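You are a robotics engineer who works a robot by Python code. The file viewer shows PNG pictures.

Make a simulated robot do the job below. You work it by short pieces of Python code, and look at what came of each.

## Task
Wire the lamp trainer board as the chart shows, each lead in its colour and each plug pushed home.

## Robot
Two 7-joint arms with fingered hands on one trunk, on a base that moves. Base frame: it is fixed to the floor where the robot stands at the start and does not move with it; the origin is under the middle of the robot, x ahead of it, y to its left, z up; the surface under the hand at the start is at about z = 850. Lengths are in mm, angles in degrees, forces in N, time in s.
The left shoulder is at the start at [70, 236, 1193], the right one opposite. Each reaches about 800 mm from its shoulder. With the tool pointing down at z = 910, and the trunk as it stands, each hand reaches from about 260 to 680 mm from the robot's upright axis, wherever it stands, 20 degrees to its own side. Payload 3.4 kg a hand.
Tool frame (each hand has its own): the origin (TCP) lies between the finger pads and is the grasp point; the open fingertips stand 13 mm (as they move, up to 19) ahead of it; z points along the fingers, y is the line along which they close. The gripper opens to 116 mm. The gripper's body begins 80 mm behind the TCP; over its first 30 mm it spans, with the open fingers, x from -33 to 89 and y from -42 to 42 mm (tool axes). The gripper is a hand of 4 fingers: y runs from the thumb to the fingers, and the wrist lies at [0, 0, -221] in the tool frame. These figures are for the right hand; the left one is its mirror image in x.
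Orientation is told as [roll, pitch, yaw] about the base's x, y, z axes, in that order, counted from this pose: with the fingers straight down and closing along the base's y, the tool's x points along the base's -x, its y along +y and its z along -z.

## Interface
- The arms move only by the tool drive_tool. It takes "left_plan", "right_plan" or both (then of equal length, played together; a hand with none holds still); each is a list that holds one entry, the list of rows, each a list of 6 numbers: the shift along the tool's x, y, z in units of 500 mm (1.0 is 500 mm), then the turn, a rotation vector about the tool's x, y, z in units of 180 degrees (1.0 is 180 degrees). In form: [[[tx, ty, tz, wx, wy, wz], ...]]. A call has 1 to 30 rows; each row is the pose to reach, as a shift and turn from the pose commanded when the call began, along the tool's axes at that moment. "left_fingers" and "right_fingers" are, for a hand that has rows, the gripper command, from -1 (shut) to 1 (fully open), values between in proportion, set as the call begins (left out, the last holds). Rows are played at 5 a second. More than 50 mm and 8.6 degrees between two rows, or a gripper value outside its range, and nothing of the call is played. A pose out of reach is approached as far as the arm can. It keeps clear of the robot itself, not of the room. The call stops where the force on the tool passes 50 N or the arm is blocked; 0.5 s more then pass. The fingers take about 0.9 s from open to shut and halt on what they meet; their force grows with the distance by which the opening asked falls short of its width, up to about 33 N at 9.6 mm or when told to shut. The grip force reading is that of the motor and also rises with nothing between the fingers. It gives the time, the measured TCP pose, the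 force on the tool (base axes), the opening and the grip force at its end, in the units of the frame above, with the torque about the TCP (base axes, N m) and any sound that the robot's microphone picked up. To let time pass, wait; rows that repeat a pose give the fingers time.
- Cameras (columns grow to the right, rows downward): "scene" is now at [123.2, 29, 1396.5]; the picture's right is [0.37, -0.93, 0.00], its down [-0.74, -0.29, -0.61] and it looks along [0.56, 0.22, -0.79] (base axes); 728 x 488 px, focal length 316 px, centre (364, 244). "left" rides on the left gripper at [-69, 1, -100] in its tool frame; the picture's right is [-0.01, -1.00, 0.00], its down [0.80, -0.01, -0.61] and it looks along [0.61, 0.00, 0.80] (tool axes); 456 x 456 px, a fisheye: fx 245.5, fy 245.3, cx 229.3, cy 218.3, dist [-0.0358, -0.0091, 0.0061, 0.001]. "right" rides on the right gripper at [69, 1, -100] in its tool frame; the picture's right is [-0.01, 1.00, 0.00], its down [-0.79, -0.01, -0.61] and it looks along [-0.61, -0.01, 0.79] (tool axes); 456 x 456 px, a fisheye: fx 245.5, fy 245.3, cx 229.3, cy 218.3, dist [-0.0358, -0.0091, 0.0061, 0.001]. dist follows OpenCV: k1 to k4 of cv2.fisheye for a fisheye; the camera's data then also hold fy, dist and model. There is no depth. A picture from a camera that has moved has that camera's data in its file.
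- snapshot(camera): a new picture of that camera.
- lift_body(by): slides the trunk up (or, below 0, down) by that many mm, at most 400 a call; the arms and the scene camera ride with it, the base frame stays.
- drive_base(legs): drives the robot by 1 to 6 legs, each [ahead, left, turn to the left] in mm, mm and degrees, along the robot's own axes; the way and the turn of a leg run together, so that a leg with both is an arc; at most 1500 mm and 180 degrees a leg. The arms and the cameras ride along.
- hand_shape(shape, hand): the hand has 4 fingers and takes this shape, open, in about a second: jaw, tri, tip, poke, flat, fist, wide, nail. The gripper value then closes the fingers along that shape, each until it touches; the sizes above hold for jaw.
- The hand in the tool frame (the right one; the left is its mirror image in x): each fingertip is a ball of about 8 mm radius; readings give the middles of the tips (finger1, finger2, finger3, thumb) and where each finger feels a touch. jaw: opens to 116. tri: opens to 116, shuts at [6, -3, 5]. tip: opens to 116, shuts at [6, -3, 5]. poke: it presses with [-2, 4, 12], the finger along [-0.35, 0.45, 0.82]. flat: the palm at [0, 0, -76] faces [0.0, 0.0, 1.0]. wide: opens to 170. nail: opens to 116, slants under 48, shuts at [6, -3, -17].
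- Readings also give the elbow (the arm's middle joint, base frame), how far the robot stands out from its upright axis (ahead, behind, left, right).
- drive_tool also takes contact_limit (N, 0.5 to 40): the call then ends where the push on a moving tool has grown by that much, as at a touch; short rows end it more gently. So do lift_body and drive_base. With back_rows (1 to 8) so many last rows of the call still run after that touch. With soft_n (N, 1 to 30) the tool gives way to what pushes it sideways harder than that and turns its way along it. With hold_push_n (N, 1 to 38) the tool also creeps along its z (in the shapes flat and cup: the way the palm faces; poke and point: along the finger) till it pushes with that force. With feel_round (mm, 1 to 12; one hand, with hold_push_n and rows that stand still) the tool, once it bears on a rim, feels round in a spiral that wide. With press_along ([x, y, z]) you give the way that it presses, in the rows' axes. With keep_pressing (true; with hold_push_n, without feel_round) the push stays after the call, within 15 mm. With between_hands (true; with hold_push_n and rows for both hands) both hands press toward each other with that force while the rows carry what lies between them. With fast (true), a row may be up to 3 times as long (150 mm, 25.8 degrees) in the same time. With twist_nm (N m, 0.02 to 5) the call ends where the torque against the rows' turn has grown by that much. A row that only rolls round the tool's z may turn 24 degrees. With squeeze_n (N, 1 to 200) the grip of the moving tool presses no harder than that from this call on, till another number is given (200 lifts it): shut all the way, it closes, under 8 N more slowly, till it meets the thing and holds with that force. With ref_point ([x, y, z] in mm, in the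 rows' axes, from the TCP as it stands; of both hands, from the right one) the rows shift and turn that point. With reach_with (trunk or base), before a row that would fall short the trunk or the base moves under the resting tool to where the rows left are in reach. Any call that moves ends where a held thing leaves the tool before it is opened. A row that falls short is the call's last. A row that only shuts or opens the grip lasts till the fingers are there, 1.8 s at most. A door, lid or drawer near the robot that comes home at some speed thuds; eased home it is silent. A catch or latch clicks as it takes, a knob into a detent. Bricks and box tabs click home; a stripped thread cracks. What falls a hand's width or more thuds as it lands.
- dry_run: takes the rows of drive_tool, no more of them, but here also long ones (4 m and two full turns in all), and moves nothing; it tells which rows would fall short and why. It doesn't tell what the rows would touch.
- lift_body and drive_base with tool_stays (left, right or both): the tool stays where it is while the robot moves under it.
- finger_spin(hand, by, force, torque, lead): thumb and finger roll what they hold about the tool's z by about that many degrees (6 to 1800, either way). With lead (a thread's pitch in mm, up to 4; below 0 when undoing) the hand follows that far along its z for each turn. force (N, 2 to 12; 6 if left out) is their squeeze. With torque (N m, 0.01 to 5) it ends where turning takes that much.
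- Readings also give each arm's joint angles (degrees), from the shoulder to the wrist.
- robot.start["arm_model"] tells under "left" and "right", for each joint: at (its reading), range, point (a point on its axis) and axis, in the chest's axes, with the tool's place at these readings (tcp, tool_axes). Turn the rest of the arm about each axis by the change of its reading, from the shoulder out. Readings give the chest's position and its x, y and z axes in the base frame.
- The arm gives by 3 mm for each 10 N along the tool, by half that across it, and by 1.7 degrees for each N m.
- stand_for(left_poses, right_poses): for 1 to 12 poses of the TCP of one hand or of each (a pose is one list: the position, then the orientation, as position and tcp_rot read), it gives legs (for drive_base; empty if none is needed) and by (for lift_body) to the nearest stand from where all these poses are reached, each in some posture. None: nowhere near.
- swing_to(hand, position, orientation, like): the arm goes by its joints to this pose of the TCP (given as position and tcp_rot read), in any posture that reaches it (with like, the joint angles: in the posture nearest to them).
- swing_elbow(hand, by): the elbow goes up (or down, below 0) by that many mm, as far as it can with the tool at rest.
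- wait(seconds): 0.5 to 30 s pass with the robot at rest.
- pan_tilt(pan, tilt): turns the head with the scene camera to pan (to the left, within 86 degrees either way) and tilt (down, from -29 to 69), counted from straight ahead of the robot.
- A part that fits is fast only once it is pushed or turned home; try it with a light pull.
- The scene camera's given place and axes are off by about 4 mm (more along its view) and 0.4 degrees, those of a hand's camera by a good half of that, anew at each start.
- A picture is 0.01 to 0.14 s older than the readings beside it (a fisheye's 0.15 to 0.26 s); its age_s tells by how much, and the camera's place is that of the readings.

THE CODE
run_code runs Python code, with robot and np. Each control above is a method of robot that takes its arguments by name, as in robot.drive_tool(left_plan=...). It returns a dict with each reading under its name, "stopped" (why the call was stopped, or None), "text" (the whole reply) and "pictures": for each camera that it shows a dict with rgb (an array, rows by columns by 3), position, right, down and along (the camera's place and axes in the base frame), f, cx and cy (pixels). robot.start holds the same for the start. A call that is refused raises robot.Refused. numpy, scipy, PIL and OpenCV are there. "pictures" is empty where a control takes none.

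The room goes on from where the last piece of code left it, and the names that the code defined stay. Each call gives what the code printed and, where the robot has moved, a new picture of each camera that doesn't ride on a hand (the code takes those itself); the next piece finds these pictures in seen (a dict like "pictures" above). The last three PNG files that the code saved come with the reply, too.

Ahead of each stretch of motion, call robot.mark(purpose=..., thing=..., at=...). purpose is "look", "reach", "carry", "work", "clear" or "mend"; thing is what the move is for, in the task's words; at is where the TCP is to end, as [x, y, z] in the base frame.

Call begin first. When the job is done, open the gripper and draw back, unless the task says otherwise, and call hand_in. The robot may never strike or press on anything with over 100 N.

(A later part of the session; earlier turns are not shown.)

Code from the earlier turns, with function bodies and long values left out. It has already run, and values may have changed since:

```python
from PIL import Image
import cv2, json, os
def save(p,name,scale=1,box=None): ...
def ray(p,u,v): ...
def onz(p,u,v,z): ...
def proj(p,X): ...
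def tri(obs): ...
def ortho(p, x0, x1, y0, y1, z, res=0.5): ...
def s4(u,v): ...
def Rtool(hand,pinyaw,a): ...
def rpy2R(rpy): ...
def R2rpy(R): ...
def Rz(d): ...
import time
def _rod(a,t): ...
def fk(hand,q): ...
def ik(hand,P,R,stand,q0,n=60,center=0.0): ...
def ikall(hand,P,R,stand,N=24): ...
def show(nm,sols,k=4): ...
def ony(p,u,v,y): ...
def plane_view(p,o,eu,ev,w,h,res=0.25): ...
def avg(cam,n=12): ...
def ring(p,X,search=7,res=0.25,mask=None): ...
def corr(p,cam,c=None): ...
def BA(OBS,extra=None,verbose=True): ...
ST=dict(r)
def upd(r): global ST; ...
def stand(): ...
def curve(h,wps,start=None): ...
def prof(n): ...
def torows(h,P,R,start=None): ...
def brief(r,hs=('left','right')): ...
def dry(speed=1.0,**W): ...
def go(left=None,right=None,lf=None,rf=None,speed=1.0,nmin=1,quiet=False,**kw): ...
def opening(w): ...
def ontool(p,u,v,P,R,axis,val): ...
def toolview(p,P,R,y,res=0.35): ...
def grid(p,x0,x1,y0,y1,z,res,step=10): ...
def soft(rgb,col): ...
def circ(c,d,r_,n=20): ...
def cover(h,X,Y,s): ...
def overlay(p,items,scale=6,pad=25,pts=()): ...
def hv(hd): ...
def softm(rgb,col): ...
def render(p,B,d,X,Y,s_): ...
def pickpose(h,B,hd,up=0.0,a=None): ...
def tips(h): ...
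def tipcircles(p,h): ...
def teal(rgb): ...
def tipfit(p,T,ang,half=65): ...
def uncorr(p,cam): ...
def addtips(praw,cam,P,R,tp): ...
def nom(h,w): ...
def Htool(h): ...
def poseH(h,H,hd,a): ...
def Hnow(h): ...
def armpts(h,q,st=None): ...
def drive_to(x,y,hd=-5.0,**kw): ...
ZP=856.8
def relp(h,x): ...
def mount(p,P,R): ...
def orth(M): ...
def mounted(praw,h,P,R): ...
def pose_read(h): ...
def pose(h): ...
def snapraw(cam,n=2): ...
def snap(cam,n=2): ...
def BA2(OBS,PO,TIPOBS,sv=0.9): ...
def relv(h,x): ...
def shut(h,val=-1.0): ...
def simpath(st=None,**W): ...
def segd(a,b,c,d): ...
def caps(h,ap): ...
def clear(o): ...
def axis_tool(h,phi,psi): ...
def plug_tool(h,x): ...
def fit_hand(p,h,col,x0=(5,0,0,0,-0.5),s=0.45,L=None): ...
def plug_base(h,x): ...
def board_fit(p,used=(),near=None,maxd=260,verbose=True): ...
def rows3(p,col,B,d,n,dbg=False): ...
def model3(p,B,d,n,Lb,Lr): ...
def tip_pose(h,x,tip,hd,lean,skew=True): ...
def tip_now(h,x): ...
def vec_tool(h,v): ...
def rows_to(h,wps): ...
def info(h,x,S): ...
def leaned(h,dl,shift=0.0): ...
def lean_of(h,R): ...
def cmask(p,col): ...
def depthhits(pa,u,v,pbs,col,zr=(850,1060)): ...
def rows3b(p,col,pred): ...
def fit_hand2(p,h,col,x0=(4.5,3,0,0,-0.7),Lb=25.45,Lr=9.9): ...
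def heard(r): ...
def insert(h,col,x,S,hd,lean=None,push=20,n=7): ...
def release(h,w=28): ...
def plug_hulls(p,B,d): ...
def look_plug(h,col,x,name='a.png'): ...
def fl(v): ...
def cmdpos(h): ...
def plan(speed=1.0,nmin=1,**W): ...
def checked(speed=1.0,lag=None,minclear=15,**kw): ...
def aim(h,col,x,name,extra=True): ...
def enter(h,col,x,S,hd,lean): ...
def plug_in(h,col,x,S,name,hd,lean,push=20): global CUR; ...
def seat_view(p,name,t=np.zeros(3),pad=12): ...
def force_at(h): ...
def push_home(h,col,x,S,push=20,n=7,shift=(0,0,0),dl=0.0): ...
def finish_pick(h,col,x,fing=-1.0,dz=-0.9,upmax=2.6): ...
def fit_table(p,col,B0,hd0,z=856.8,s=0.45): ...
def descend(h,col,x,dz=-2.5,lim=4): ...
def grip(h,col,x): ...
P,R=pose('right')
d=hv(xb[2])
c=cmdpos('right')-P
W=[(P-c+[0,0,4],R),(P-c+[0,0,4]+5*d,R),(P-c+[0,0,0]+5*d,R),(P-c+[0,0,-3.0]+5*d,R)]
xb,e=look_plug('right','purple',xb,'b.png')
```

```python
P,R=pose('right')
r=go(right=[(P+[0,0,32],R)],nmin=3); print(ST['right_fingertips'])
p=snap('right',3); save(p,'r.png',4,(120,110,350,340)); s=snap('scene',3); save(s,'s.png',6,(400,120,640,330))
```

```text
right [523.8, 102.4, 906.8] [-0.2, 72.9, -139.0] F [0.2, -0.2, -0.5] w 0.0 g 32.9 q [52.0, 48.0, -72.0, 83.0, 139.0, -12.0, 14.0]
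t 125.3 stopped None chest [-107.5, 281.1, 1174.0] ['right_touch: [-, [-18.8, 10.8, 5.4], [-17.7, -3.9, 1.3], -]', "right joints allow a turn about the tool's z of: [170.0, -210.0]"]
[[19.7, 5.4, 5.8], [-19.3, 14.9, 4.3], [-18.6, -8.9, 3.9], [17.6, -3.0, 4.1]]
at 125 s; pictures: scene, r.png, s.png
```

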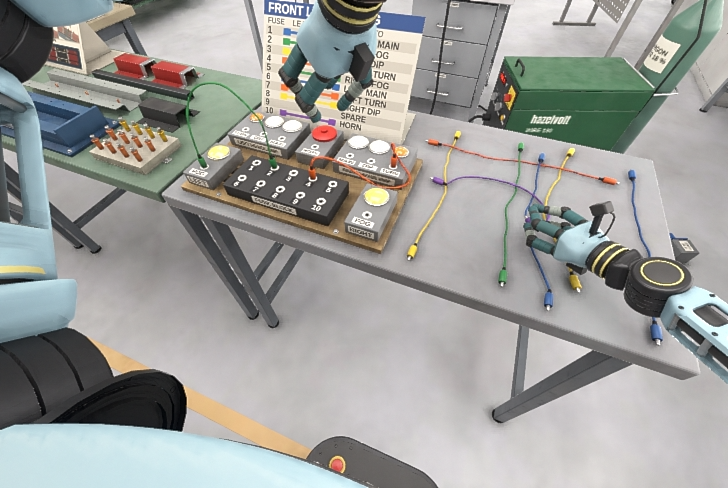

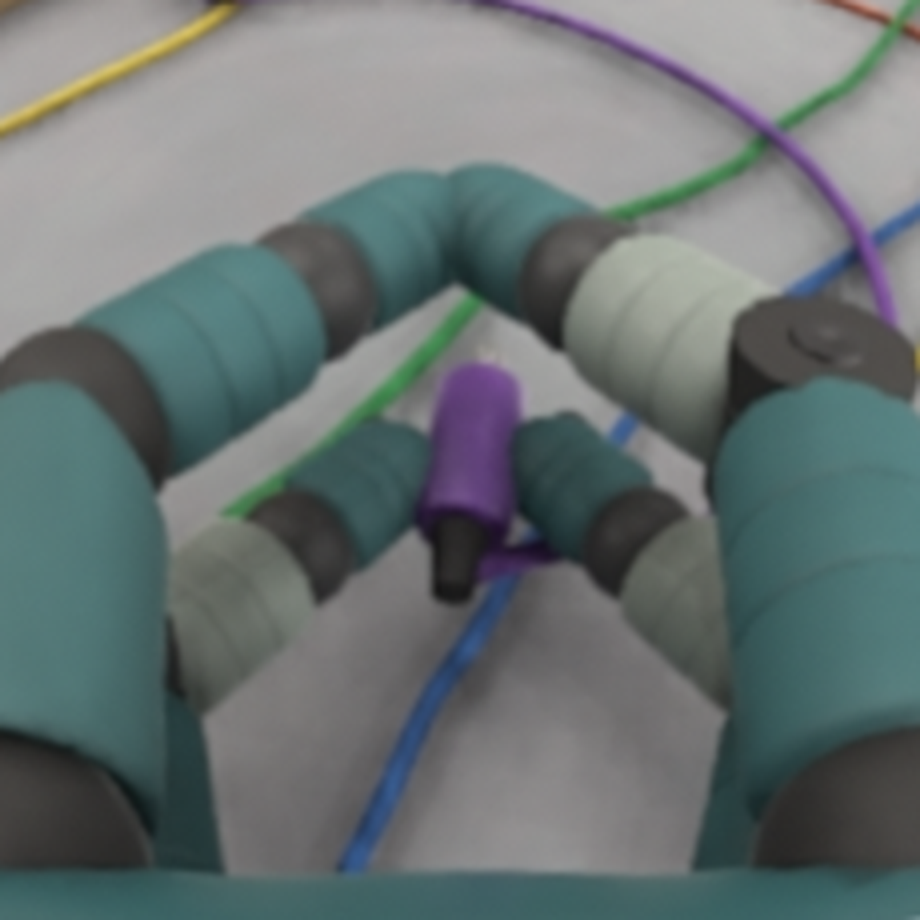

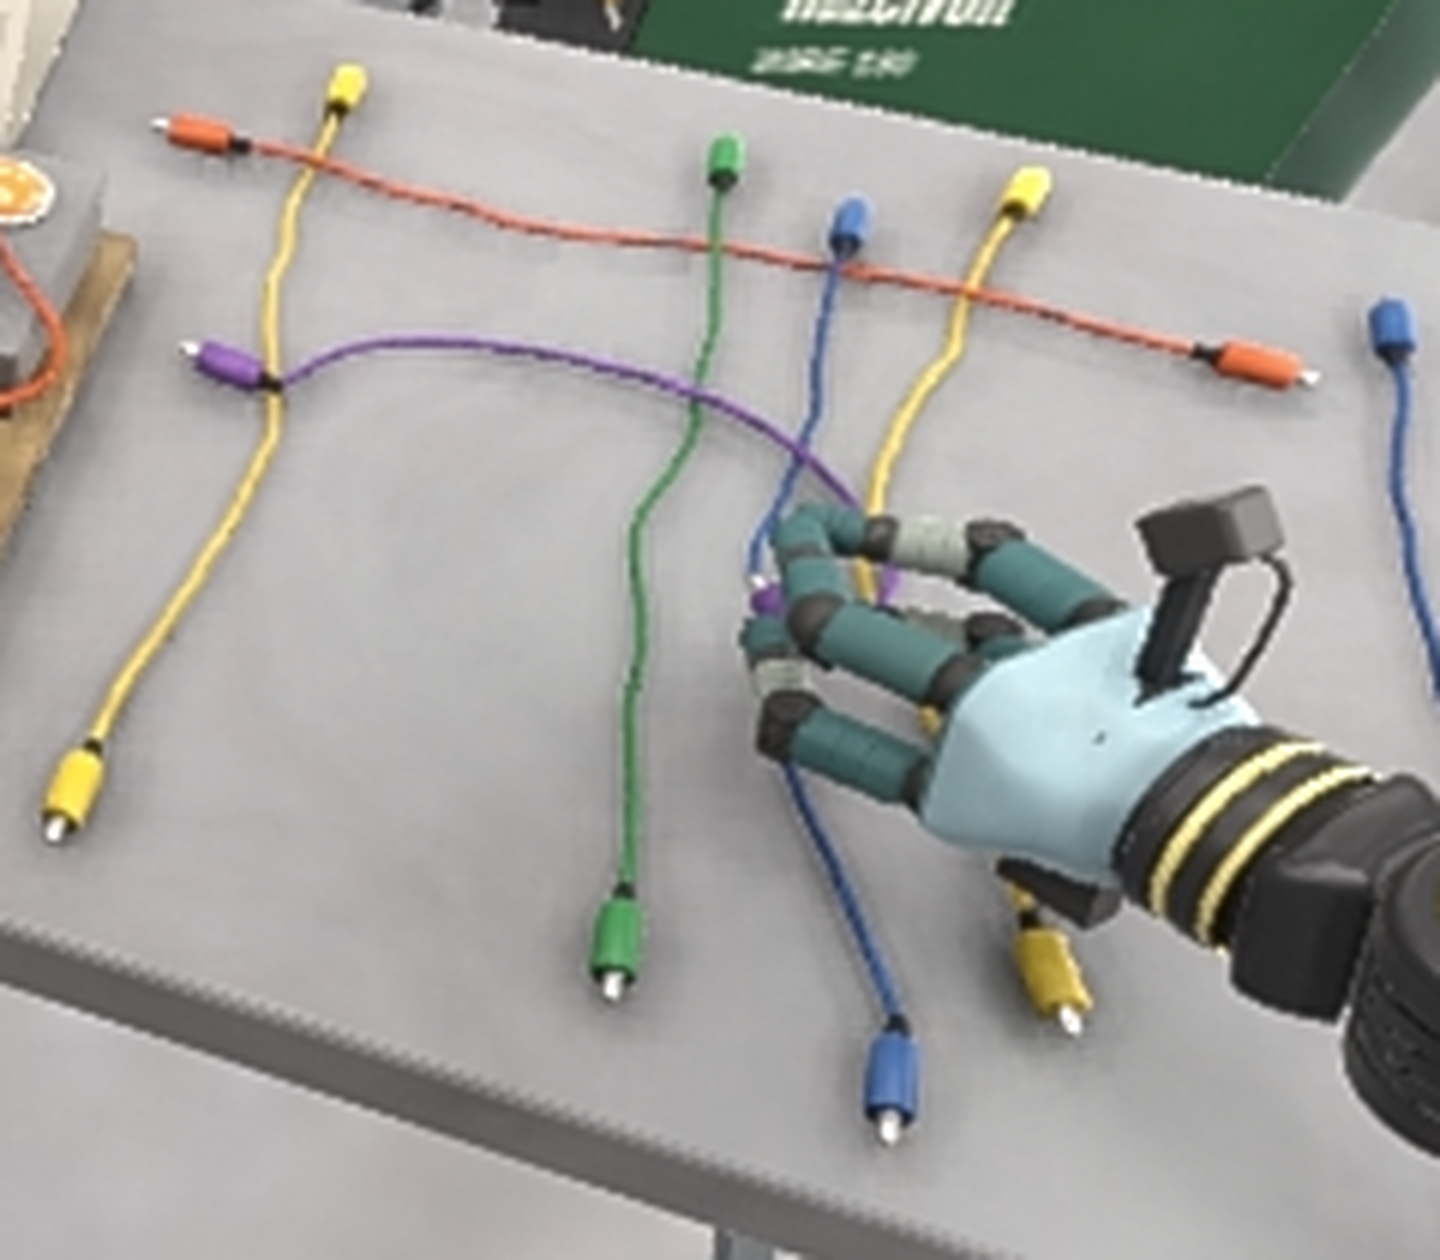

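```python
def holds(h,r=None):
    t=(r or ST).get(h+'_touch'); ok=bool(t) and t[1] is not None and t[2] is not None
    if ok: print(h,'holds: half gap %.1f, offset %.1f'%((t[1][1]-t[2][1])/2,(abs(t[1][0])+abs(t[2][0]))/2-19))
    else: print(h,'HOLDS NOTHING')
    return ok
def upd(r):
    if 'left_position' in r or 'right_position' in r:
        for h in ('left','right'): ST.pop(h+'_touch',None)
        ST.update({k:v for k,v in r.items() if k not in('pictures',)})
    return r
WR=[poseH('right',(480,70,950),80,45),poseH('right',(370,45,955),150,10),poseH('right',(215,60,940),200,0)]
robot.mark(purpose="carry", thing="purple lead: draw it into line", at=fl(WR[-1][0]))
r=checked(right=WR); holds('right')
s=snap('scene',3); Image.fromarray(grid(s,330,700,50,420,ZP,.4,20)).save('a.png'); save(snap('right'),'r.png',2)
```

```text
right [196.9, 54.1, 943.0] [-0.2, -0.1, 19.9] F [-0.7, 1.3, 0.3] w 0.0 g 32.9 q [92.0, 69.0, -95.0, 140.0, 88.0, -87.0, -43.0]
t 130.4 stopped None chest [-106.8, 280.8, 1178.1] ['right_touch: [-, [-19.4, 10.6, 4.6], [-17.4, -3.6, 2.5], -]', "right joints allow a turn about the tool's z of: [210.0, -130.0]"]
right holds: half gap 7.1, offset -0.6
at 131 s; pictures: scene, a.png, r.png
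```

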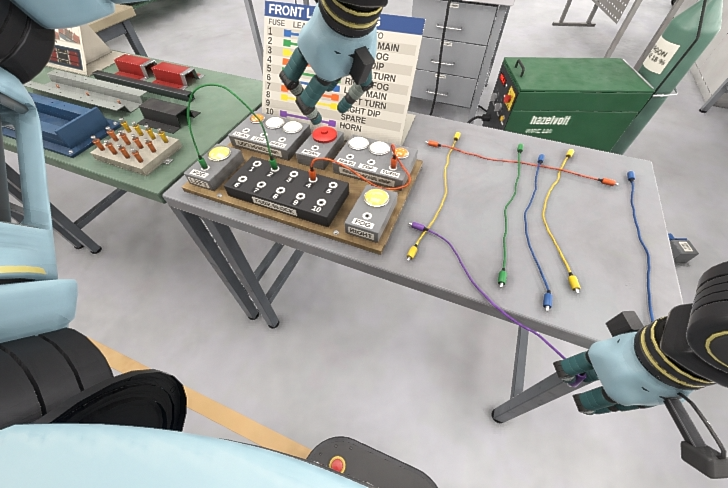

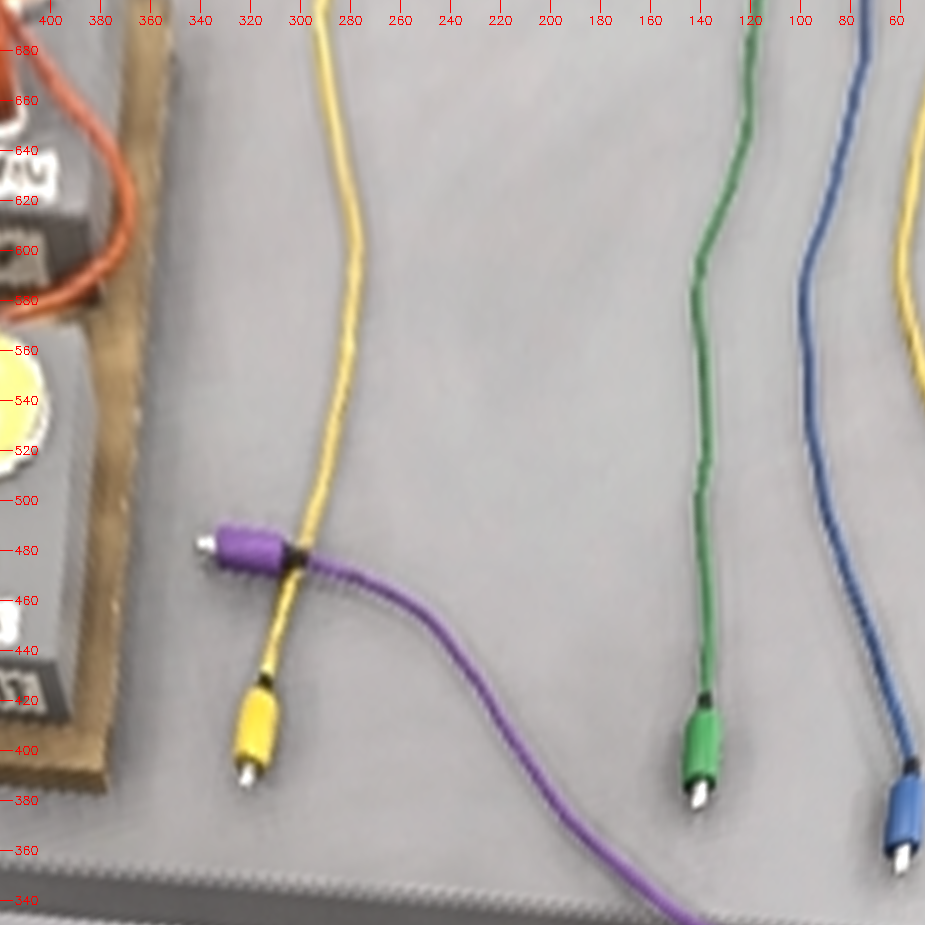

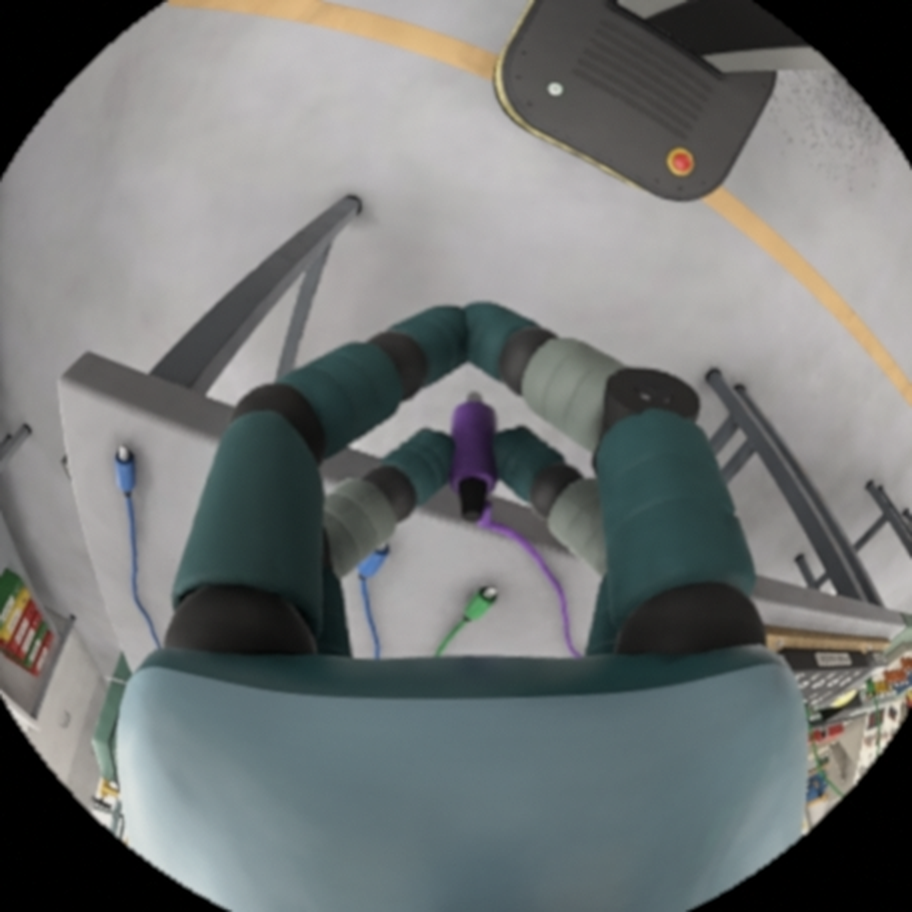

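```python
xa,e=fit_table(s,'purple',(478,307),82,z=ZP+.5); print(xa,e)
WR=[poseH('right',(310,140,1090),140,25),poseH('right',(440,250,1200),85,55),poseH('right',(476,287,1245),62,68)]
WR2=[poseH('right',(476,287,1335),62,72)]
WL=[poseH('left',(478,440,1060),90,-10)]
o=simpath(left=WL,right=WR+WR2); clear(o)
for a in o['right'][::3]: print(np.round(a[0]),round(a[1],1),np.round(a[3][2][5]),np.round(a[3][2][3]))
dry(left=WL,right=WR+WR2)
print(ik('left',*poseH('left',(476,287,920),90,-17),stand(),o['left'][-1][0],center=.1))
```

```text
[477.7 307.   80.9] 0.07524840100279384
left max err 0.0 min margin 11 end q [ 102.   39.  -90.   68.  104.  -94. -145.] elbow [ 215.  642. 1225.]
right max err 0.0 min margin 7 end q [103.  23. -62.  71. 108. -55.  75.] elbow [ 188.  -62. 1249.]
clearance [306. 289. 275. 263. 255. 249. 245. 233. 220. 205. 190. 176. 163. 149. 136. 127. 119. 113. 116. 126. 138. 148.]
[ 93.  66. -94. 137.  92. -89. -39.] 0.0 [ 209.   59. 1176.] [  63. -208. 1184.]
[ 99.  53. -89. 119. 110. -95. -21.] 0.0 [ 277.   78. 1236.] [ 111. -176. 1208.]
[104.  42. -88. 100. 123. -99.  -3.] 0.0 [ 342.   87. 1284.] [ 145. -139. 1231.]
[104.  35. -85.  83. 131. -97.  12.] 0.0 [ 391.   78. 1318.] [ 165. -111. 1238.]
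[100.  29. -77.  71. 131. -88.  27.] 0.0 [ 421.   69. 1335.] [ 181.  -87. 1230.]
[ 97.  25. -70.  67. 126. -75.  46.] 0.0 [ 425.   76. 1345.] [ 190.  -73. 1221.]
[ 96.  28. -69.  79. 110. -51.  71.] 0.0 [ 389.  105. 1345.] [ 186.  -83. 1217.]
[103.  23. -62.  71. 108. -55.  75.] 0.0 [ 378.  102. 1423.] [ 188.  -62. 1249.]
22 every row is in reach
left fingertips at the last pose, as now bent (base frame): [[455.0, 477.0, 1054.0], [455.0, 440.0, 1061.0], [499.0, 440.0, 1061.0], [499.0, 477.0, 1056.0]]
right fingertips at the last pose, as now bent (base frame): [[485.0, 294.0, 1373.0], [487.0, 278.0, 1337.0], [466.0, 288.0, 1338.0], [476.0, 296.0, 1373.0]]
(array([  79.9,   22.5,  -82. ,   64.4,   92. ,  -77.7, -135.7]), np.float64(2.459336975778732e-07), np.float64(36.31142386750096), array([ 243.5,  568.7, 1137. ]))
at 131 s; pictures: scene
```

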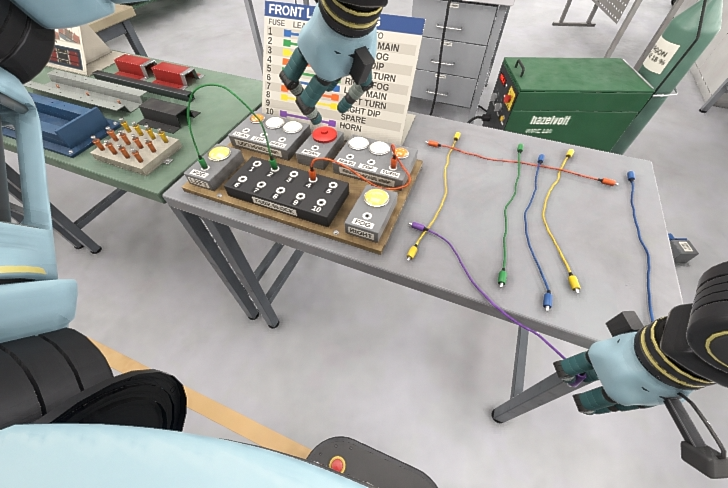

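```python
robot.mark(purpose="mend", thing="purple lead: let its free plug hang for the left hand", at=[476,287,1335])
r=checked(left=WL,right=WR,lf=opening(34)); holds('right')
s=snap('scene',2); pL=snap('left'); save(pL,'l.png',2)
```

```text
left [476.4, 459.1, 1063.1] [-0.3, 10.2, 89.8] F [0.2, 0.2, 0.8] w 34.3 g 0.2 q [110.0, 39.0, -102.0, 70.0, 112.0, -89.0, -146.0]
right [476.0, 286.8, 1268.1] [0.2, 68.0, -117.4] F [1.0, -0.9, -1.2] w 0.0 g 33.0 q [113.0, 32.0, -91.0, 82.0, 130.0, -38.0, 67.0]
t 135.8 stopped None chest [-106.3, 282.4, 1176.2] ['right_touch: [-, [-18.8, 9.3, 4.7], [-18.5, -4.0, 3.1], -]', "left joints allow a turn about the tool's z of: [20.0, -330.0]", "right joints allow a turn about the tool's z of: [120.0, -250.0]"]
right holds: half gap 6.7, offset -0.4
at 136 s; pictures: scene, l.png
```

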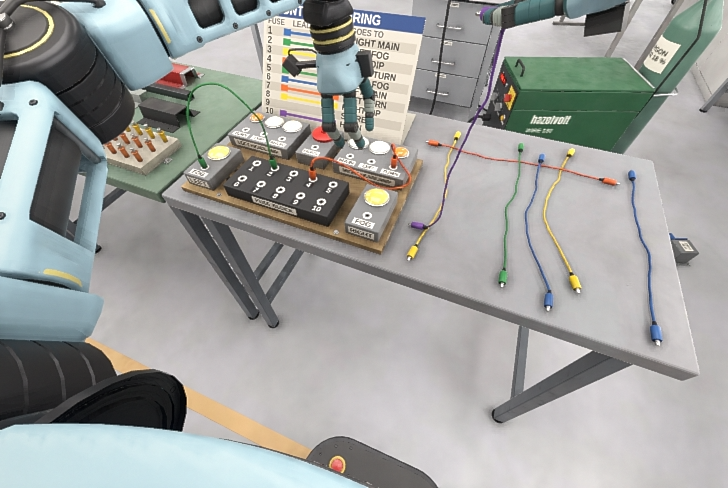

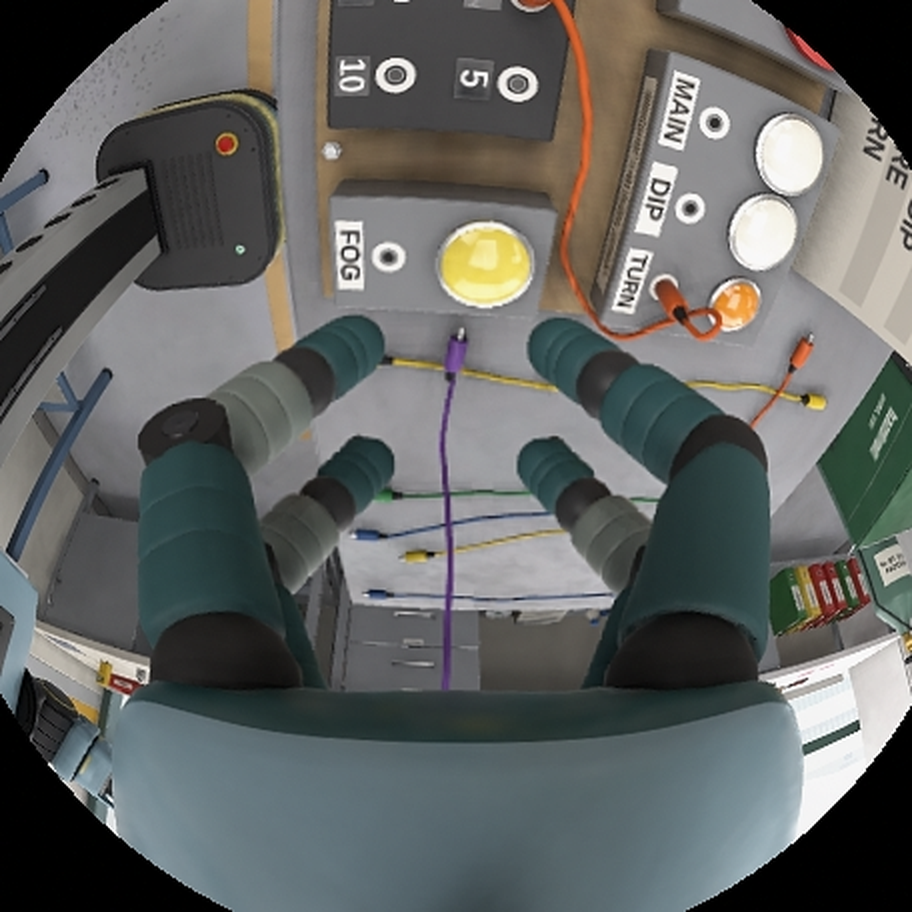

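```python
r=checked(right=[poseH('right',(476,305,1275),62,70),poseH('right',(476,300,1335),62,72)],left=[poseH('left',(476,375,955),90,-17)],nmin=10); holds('right')
seq=[]
for i in range(4):
    pL=snap('left',1); seq.append(pL['rgb'][130:330,150:310]); time.sleep(0.25)
Image.fromarray(cv2.resize(np.hstack(seq),None,fx=2.4,fy=2.4,interpolation=cv2.INTER_CUBIC)).save('a.png')
s=snap('scene',2); save(s,'s.png',6,(330,110,510,290))
```

```text
left [476.4, 394.8, 953.3] [0.1, 17.1, 90.1] F [-1.3, -0.2, -0.6] w 34.3 g 0.0 q [99.0, 36.0, -105.0, 73.0, 113.0, -72.0, -143.0]
right [476.5, 302.2, 1353.4] [-0.6, 71.8, -118.9] F [0.4, -0.1, -0.5] w 0.0 g 32.9 q [119.0, 25.0, -87.0, 71.0, 132.0, -43.0, 69.0]
t 138.4 stopped None chest [-105.2, 282.1, 1173.3] ['right_touch: [-, [-19.8, 9.9, 4.4], [-19.4, -3.9, 3.3], -]', "left joints allow a turn about the tool's z of: [30.0, -330.0]", "right joints allow a turn about the tool's z of: [120.0, -250.0]"]
right holds: half gap 6.9, offset 0.6
at 140 s; pictures: scene, a.png, s.png
```

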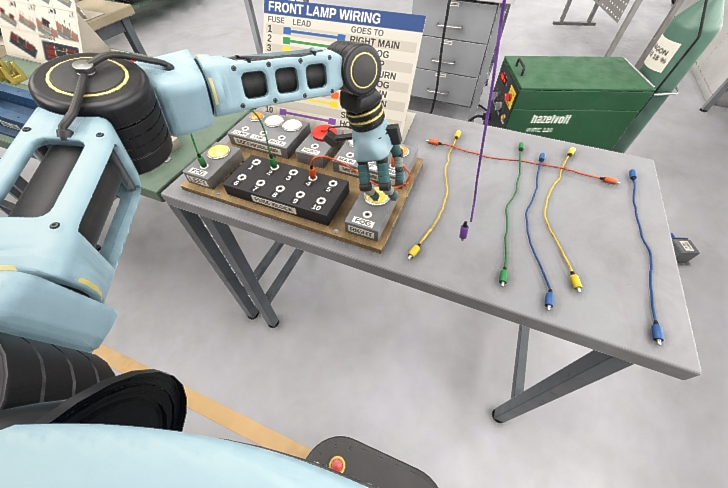

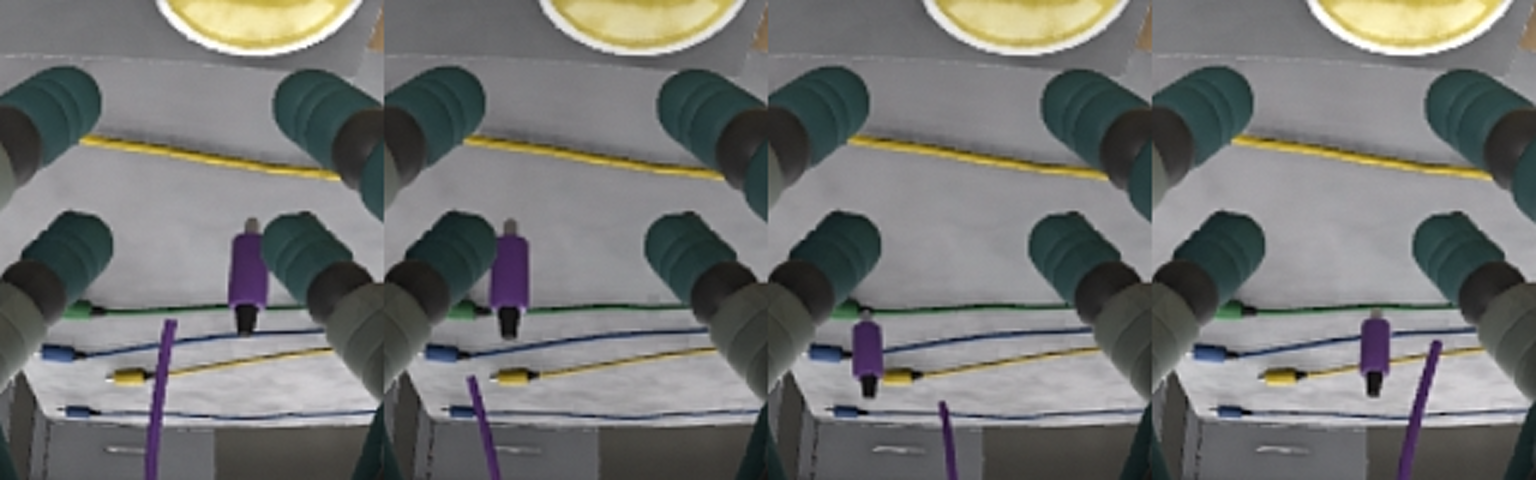

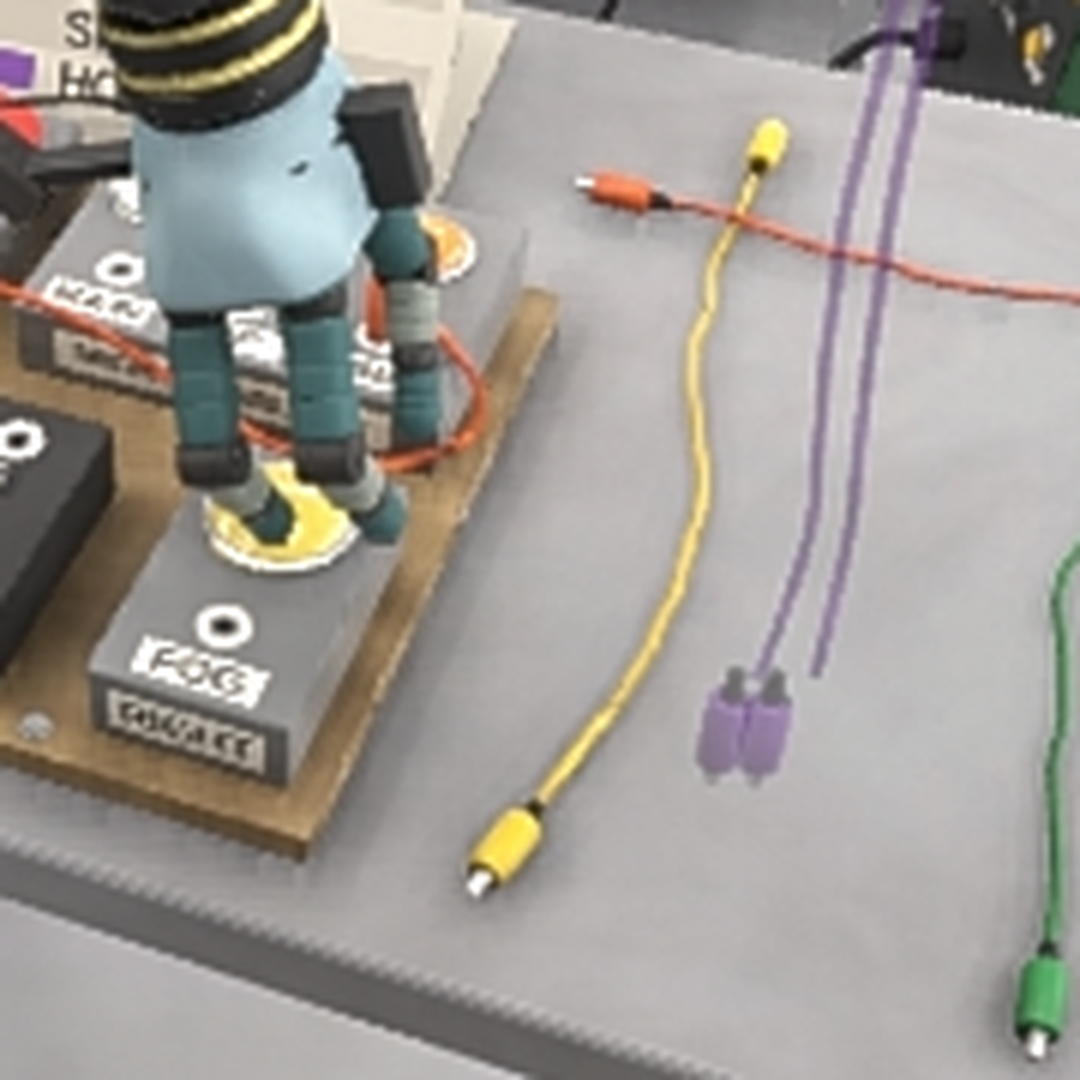

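```python
def blob(p,col,box):
    u0,v0,u1,v1=box; m=cmask(p,col)[v0:v1,u0:u1].astype(np.uint8); k=cv2.morphologyEx(m,cv2.MORPH_OPEN,np.ones((5,5),np.uint8))
    n,lab,st_,c=cv2.connectedComponentsWithStats(k)
    if n<2: return None
    i=1+np.argmax(st_[1:,4]); return c[i]+[u0,v0]
def track(n=7,dt=.15):
    o=[]
    for i in range(n):
        q=robot.snapshot(camera='left')['pictures']['left']; b=blob(q,'purple',(170,190,290,320)); 
        if b is not None: o.append(b)
        time.sleep(dt)
    o=np.array(o); print(o.min(0),o.max(0),'range',np.ptp(o,axis=0)); return o
for k in range(2):
    r=upd(robot.wait(seconds=2.0)); print(ST['clock']); track()
holds('right')
```

```text
144.5
[201.4 212.6] [274.  285.7] range [72.6 73.1]
147.9
[181.8 257.8] [272.4 266.4] range [90.7  8.6]
right holds: half gap 6.6, offset 0.1
at 149 s; pictures: scene
```

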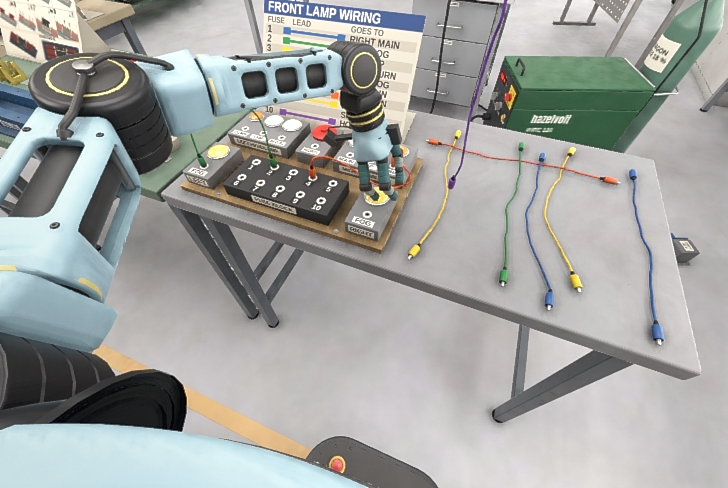

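```python
robot.mark(purpose="mend", thing="purple lead: lay its free plug down in line", at=[220,95,940])
r=checked(right=[poseH('right',(560,235,1325),45,72),poseH('right',(600,222,1283),38,72)],left=[poseH('left',(460,440,1050),60,25)],nmin=12); holds('right')
r=upd(robot.wait(seconds=0.8))
s=snap('scene',1); save(s,'s.png',6,(390,100,570,280)); save(snap('left',1),'l.png',2)
```

```text
left [468.5, 453.5, 1061.3] [0.3, -24.9, 60.2] F [-0.9, -0.4, -0.4] w 34.3 g 0.0 q [118.0, 28.0, -114.0, 83.0, 93.0, -94.0, -156.0]
right [601.2, 222.0, 1303.0] [-1.0, 72.3, -142.7] F [-1.1, 0.1, -0.7] w 0.0 g 33.1 q [119.0, 21.0, -102.0, 60.0, 122.0, -30.0, 82.0]
t 152.1 stopped None chest [-104.9, 281.7, 1173.3] ['right_touch: [-, [-18.8, 10.4, 3.7], [-18.8, -4.1, 3.1], -]', "left joints allow a turn about the tool's z of: [10.0, -330.0]", "right joints allow a turn about the tool's z of: [110.0, -260.0]"]
right holds: half gap 7.2, offset -0.2
at 153 s; pictures: scene, s.png, l.png
```

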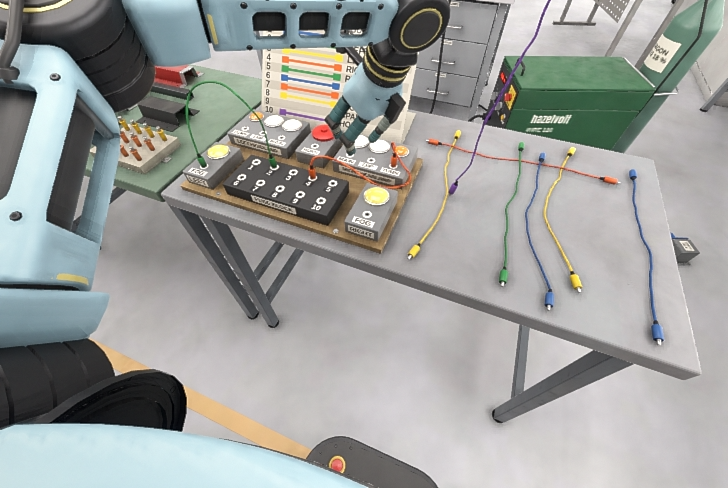

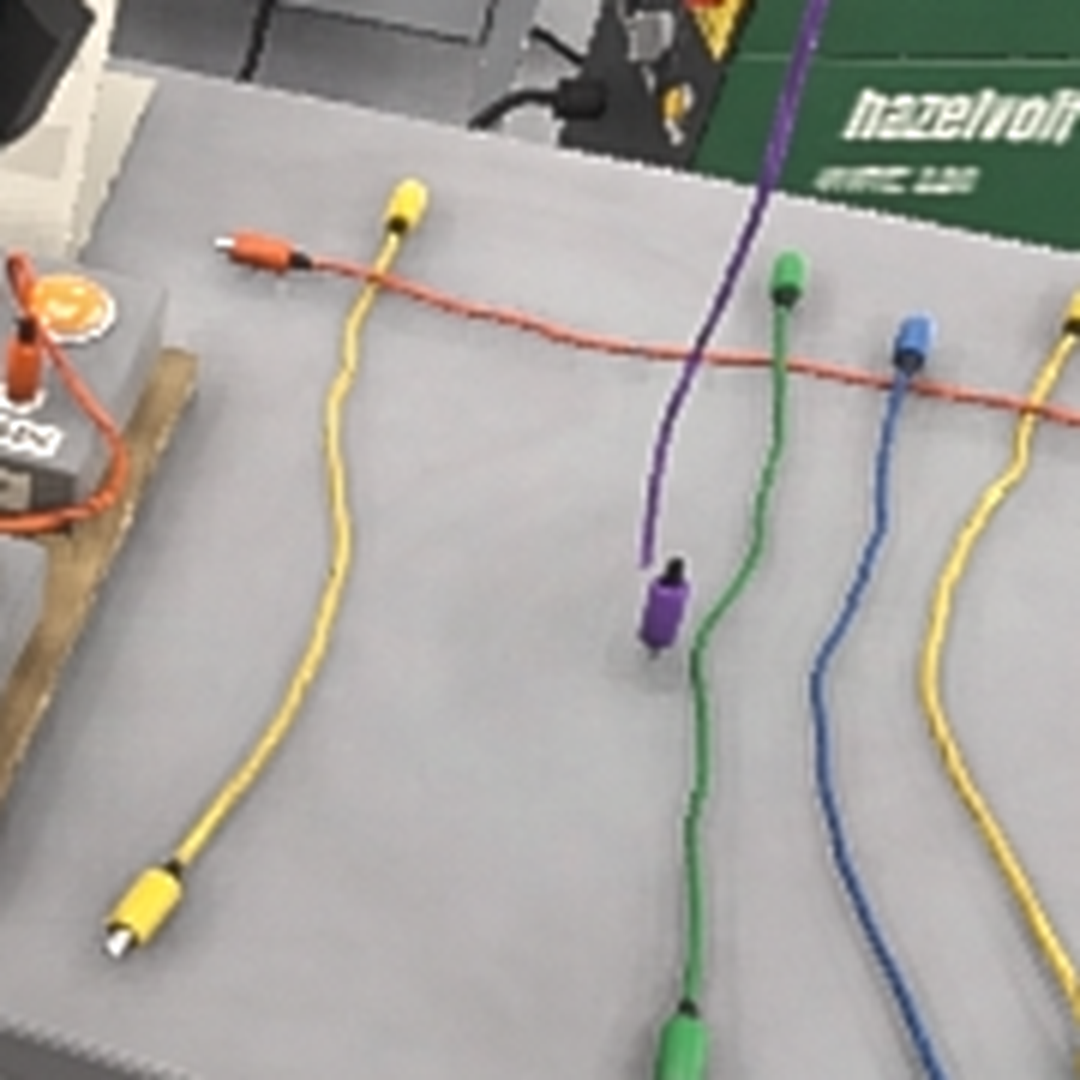

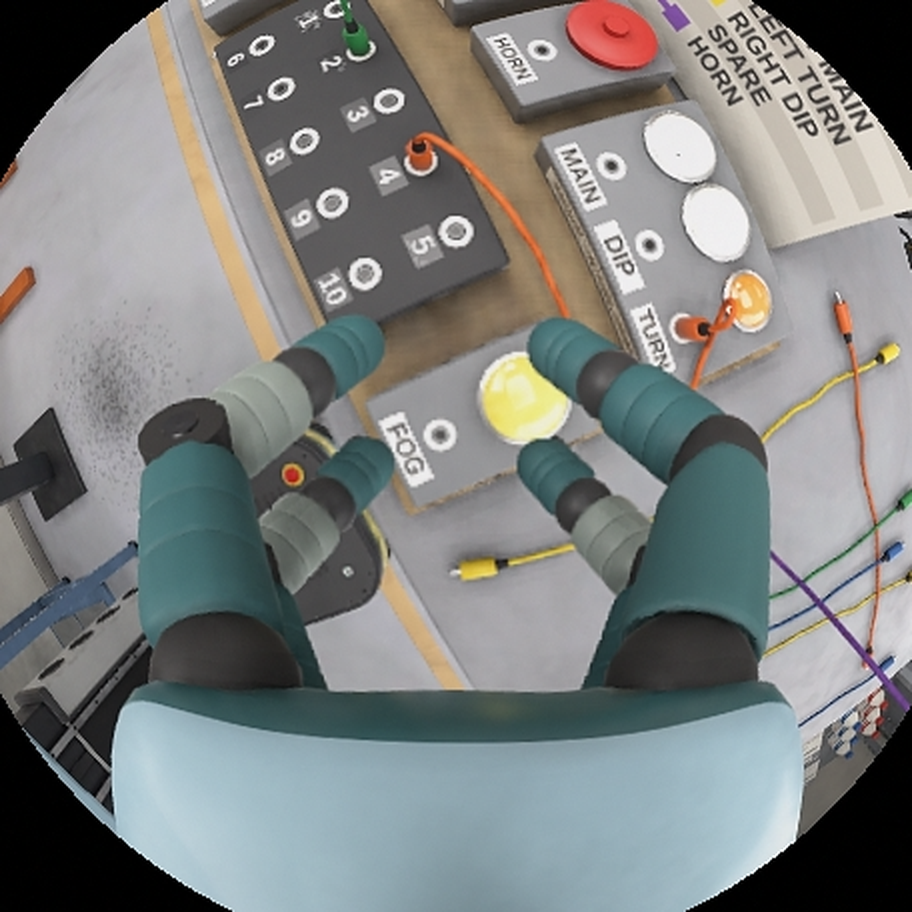

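```python
r=checked(right=[poseH('right',(598,222,1267),38,72)],nmin=4); holds('right')
r=upd(robot.wait(seconds=1.0))
ims=[]
for i in range(3):
    s=snap('scene',1); ims.append(s['rgb'][150:240,420:520]); time.sleep(.25)
Image.fromarray(cv2.resize(np.hstack(ims),None,fx=5,fy=5,interpolation=cv2.INTER_CUBIC)).save('s.png')
```

```text
right [599.4, 223.0, 1285.5] [-0.1, 71.7, -142.3] F [-0.4, -0.1, -0.6] w 0.0 g 32.9 q [118.0, 22.0, -104.0, 63.0, 120.0, -28.0, 84.0]
t 157.2 stopped None chest [-105.1, 281.7, 1173.3] ['right_touch: [-, [-19.2, 9.8, 4.4], [-18.6, -4.1, 2.9], -]', "right joints allow a turn about the tool's z of: [110.0, -260.0]"]
right holds: half gap 7.0, offset -0.1
at 159 s; pictures: scene, s.png
```

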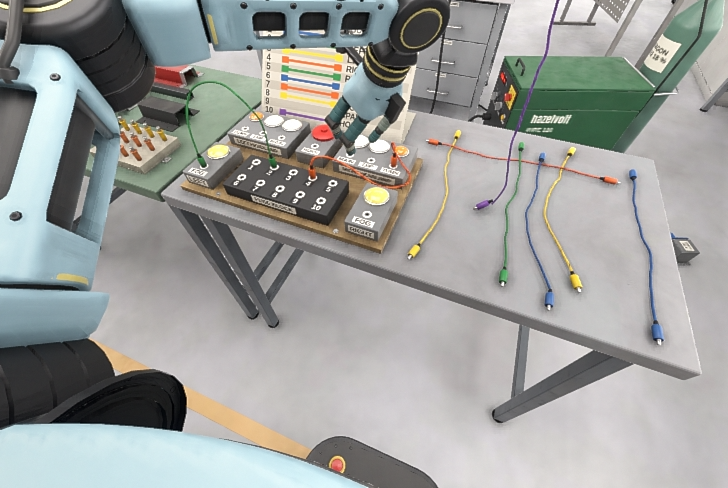

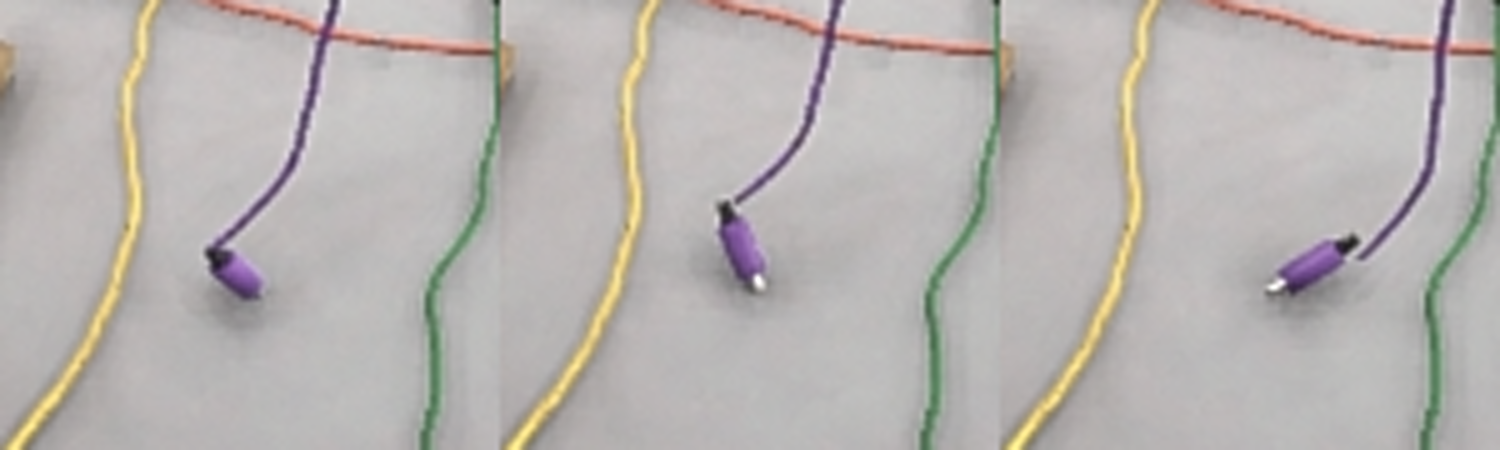

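```python
print(onz(s,473,208,851))
WR=[poseH('right',(480,216,1272),55,66),poseH('right',(365,200,1232),95,48),poseH('right',(265,160,1120),150,20),poseH('right',(212,105,1000),188,3),poseH('right',(212,70,940),200,0)]
r=checked(right=WR); holds('right')
s=snap('scene',2); Image.fromarray(grid(s,330,700,50,420,ZP,.4,20)).save('a.png')
```

```text
[570.  210.7 851. ]
right [195.3, 63.1, 944.8] [-0.3, 0.0, 20.0] F [0.3, 0.6, 0.8] w 0.0 g 32.9 q [96.0, 67.0, -99.0, 140.0, 89.0, -86.0, -41.0]
t 167.5 stopped None chest [-105.7, 280.8, 1174.4] ['right_touch: [-, [-19.7, 9.5, 4.6], [-19.5, -4.0, 2.6], -]', "right joints allow a turn about the tool's z of: [210.0, -130.0]"]
right holds: half gap 6.8, offset 0.6
at 168 s; pictures: scene, a.png
```

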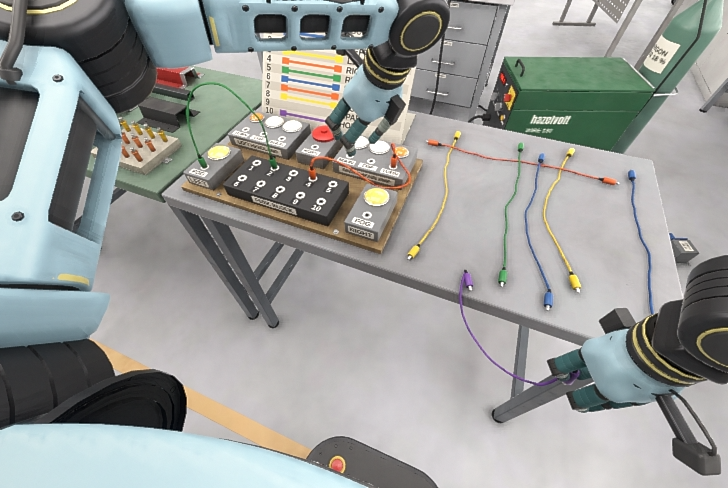

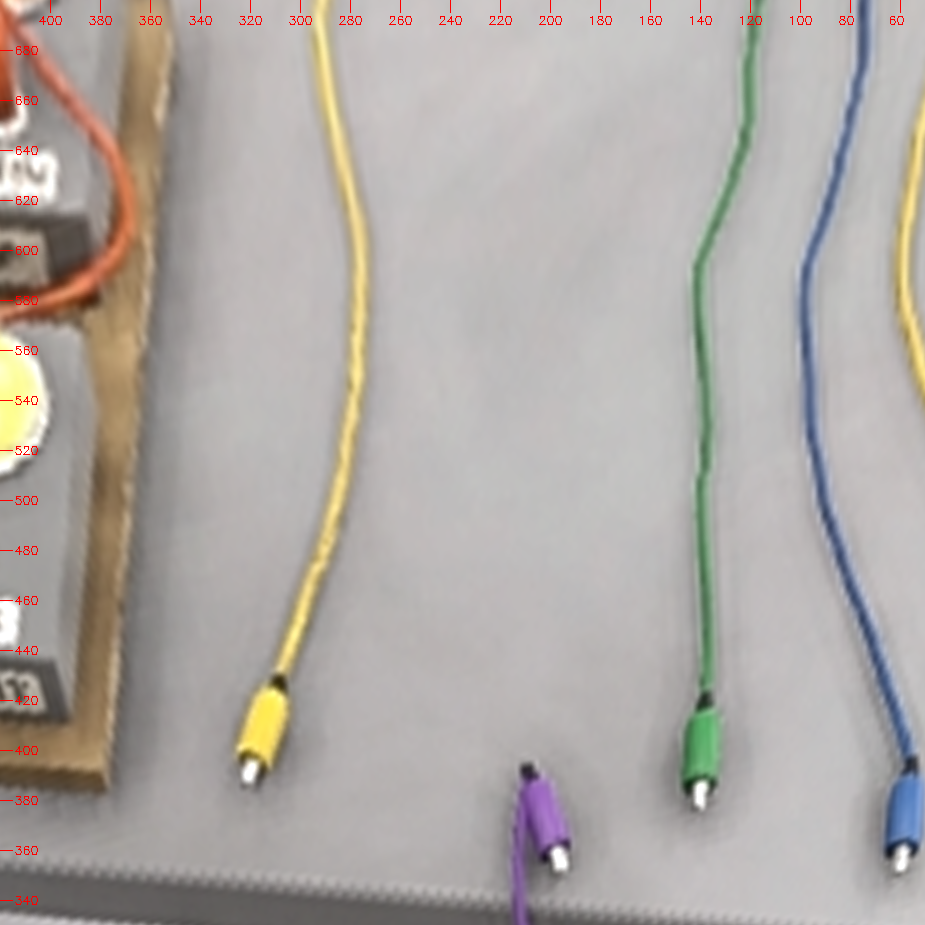

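```python
import inspect
ps=snap('scene'); pl=snap('left'); pr=snap('right')
Image.fromarray(ps['rgb']).resize((1456,976),Image.LANCZOS).save('s.png')
Image.fromarray(np.hstack([pl['rgb'],pr['rgb']])).resize((1824,912),Image.LANCZOS).save('h.png')
```

```text
at 168 s; pictures: s.png, h.png
```

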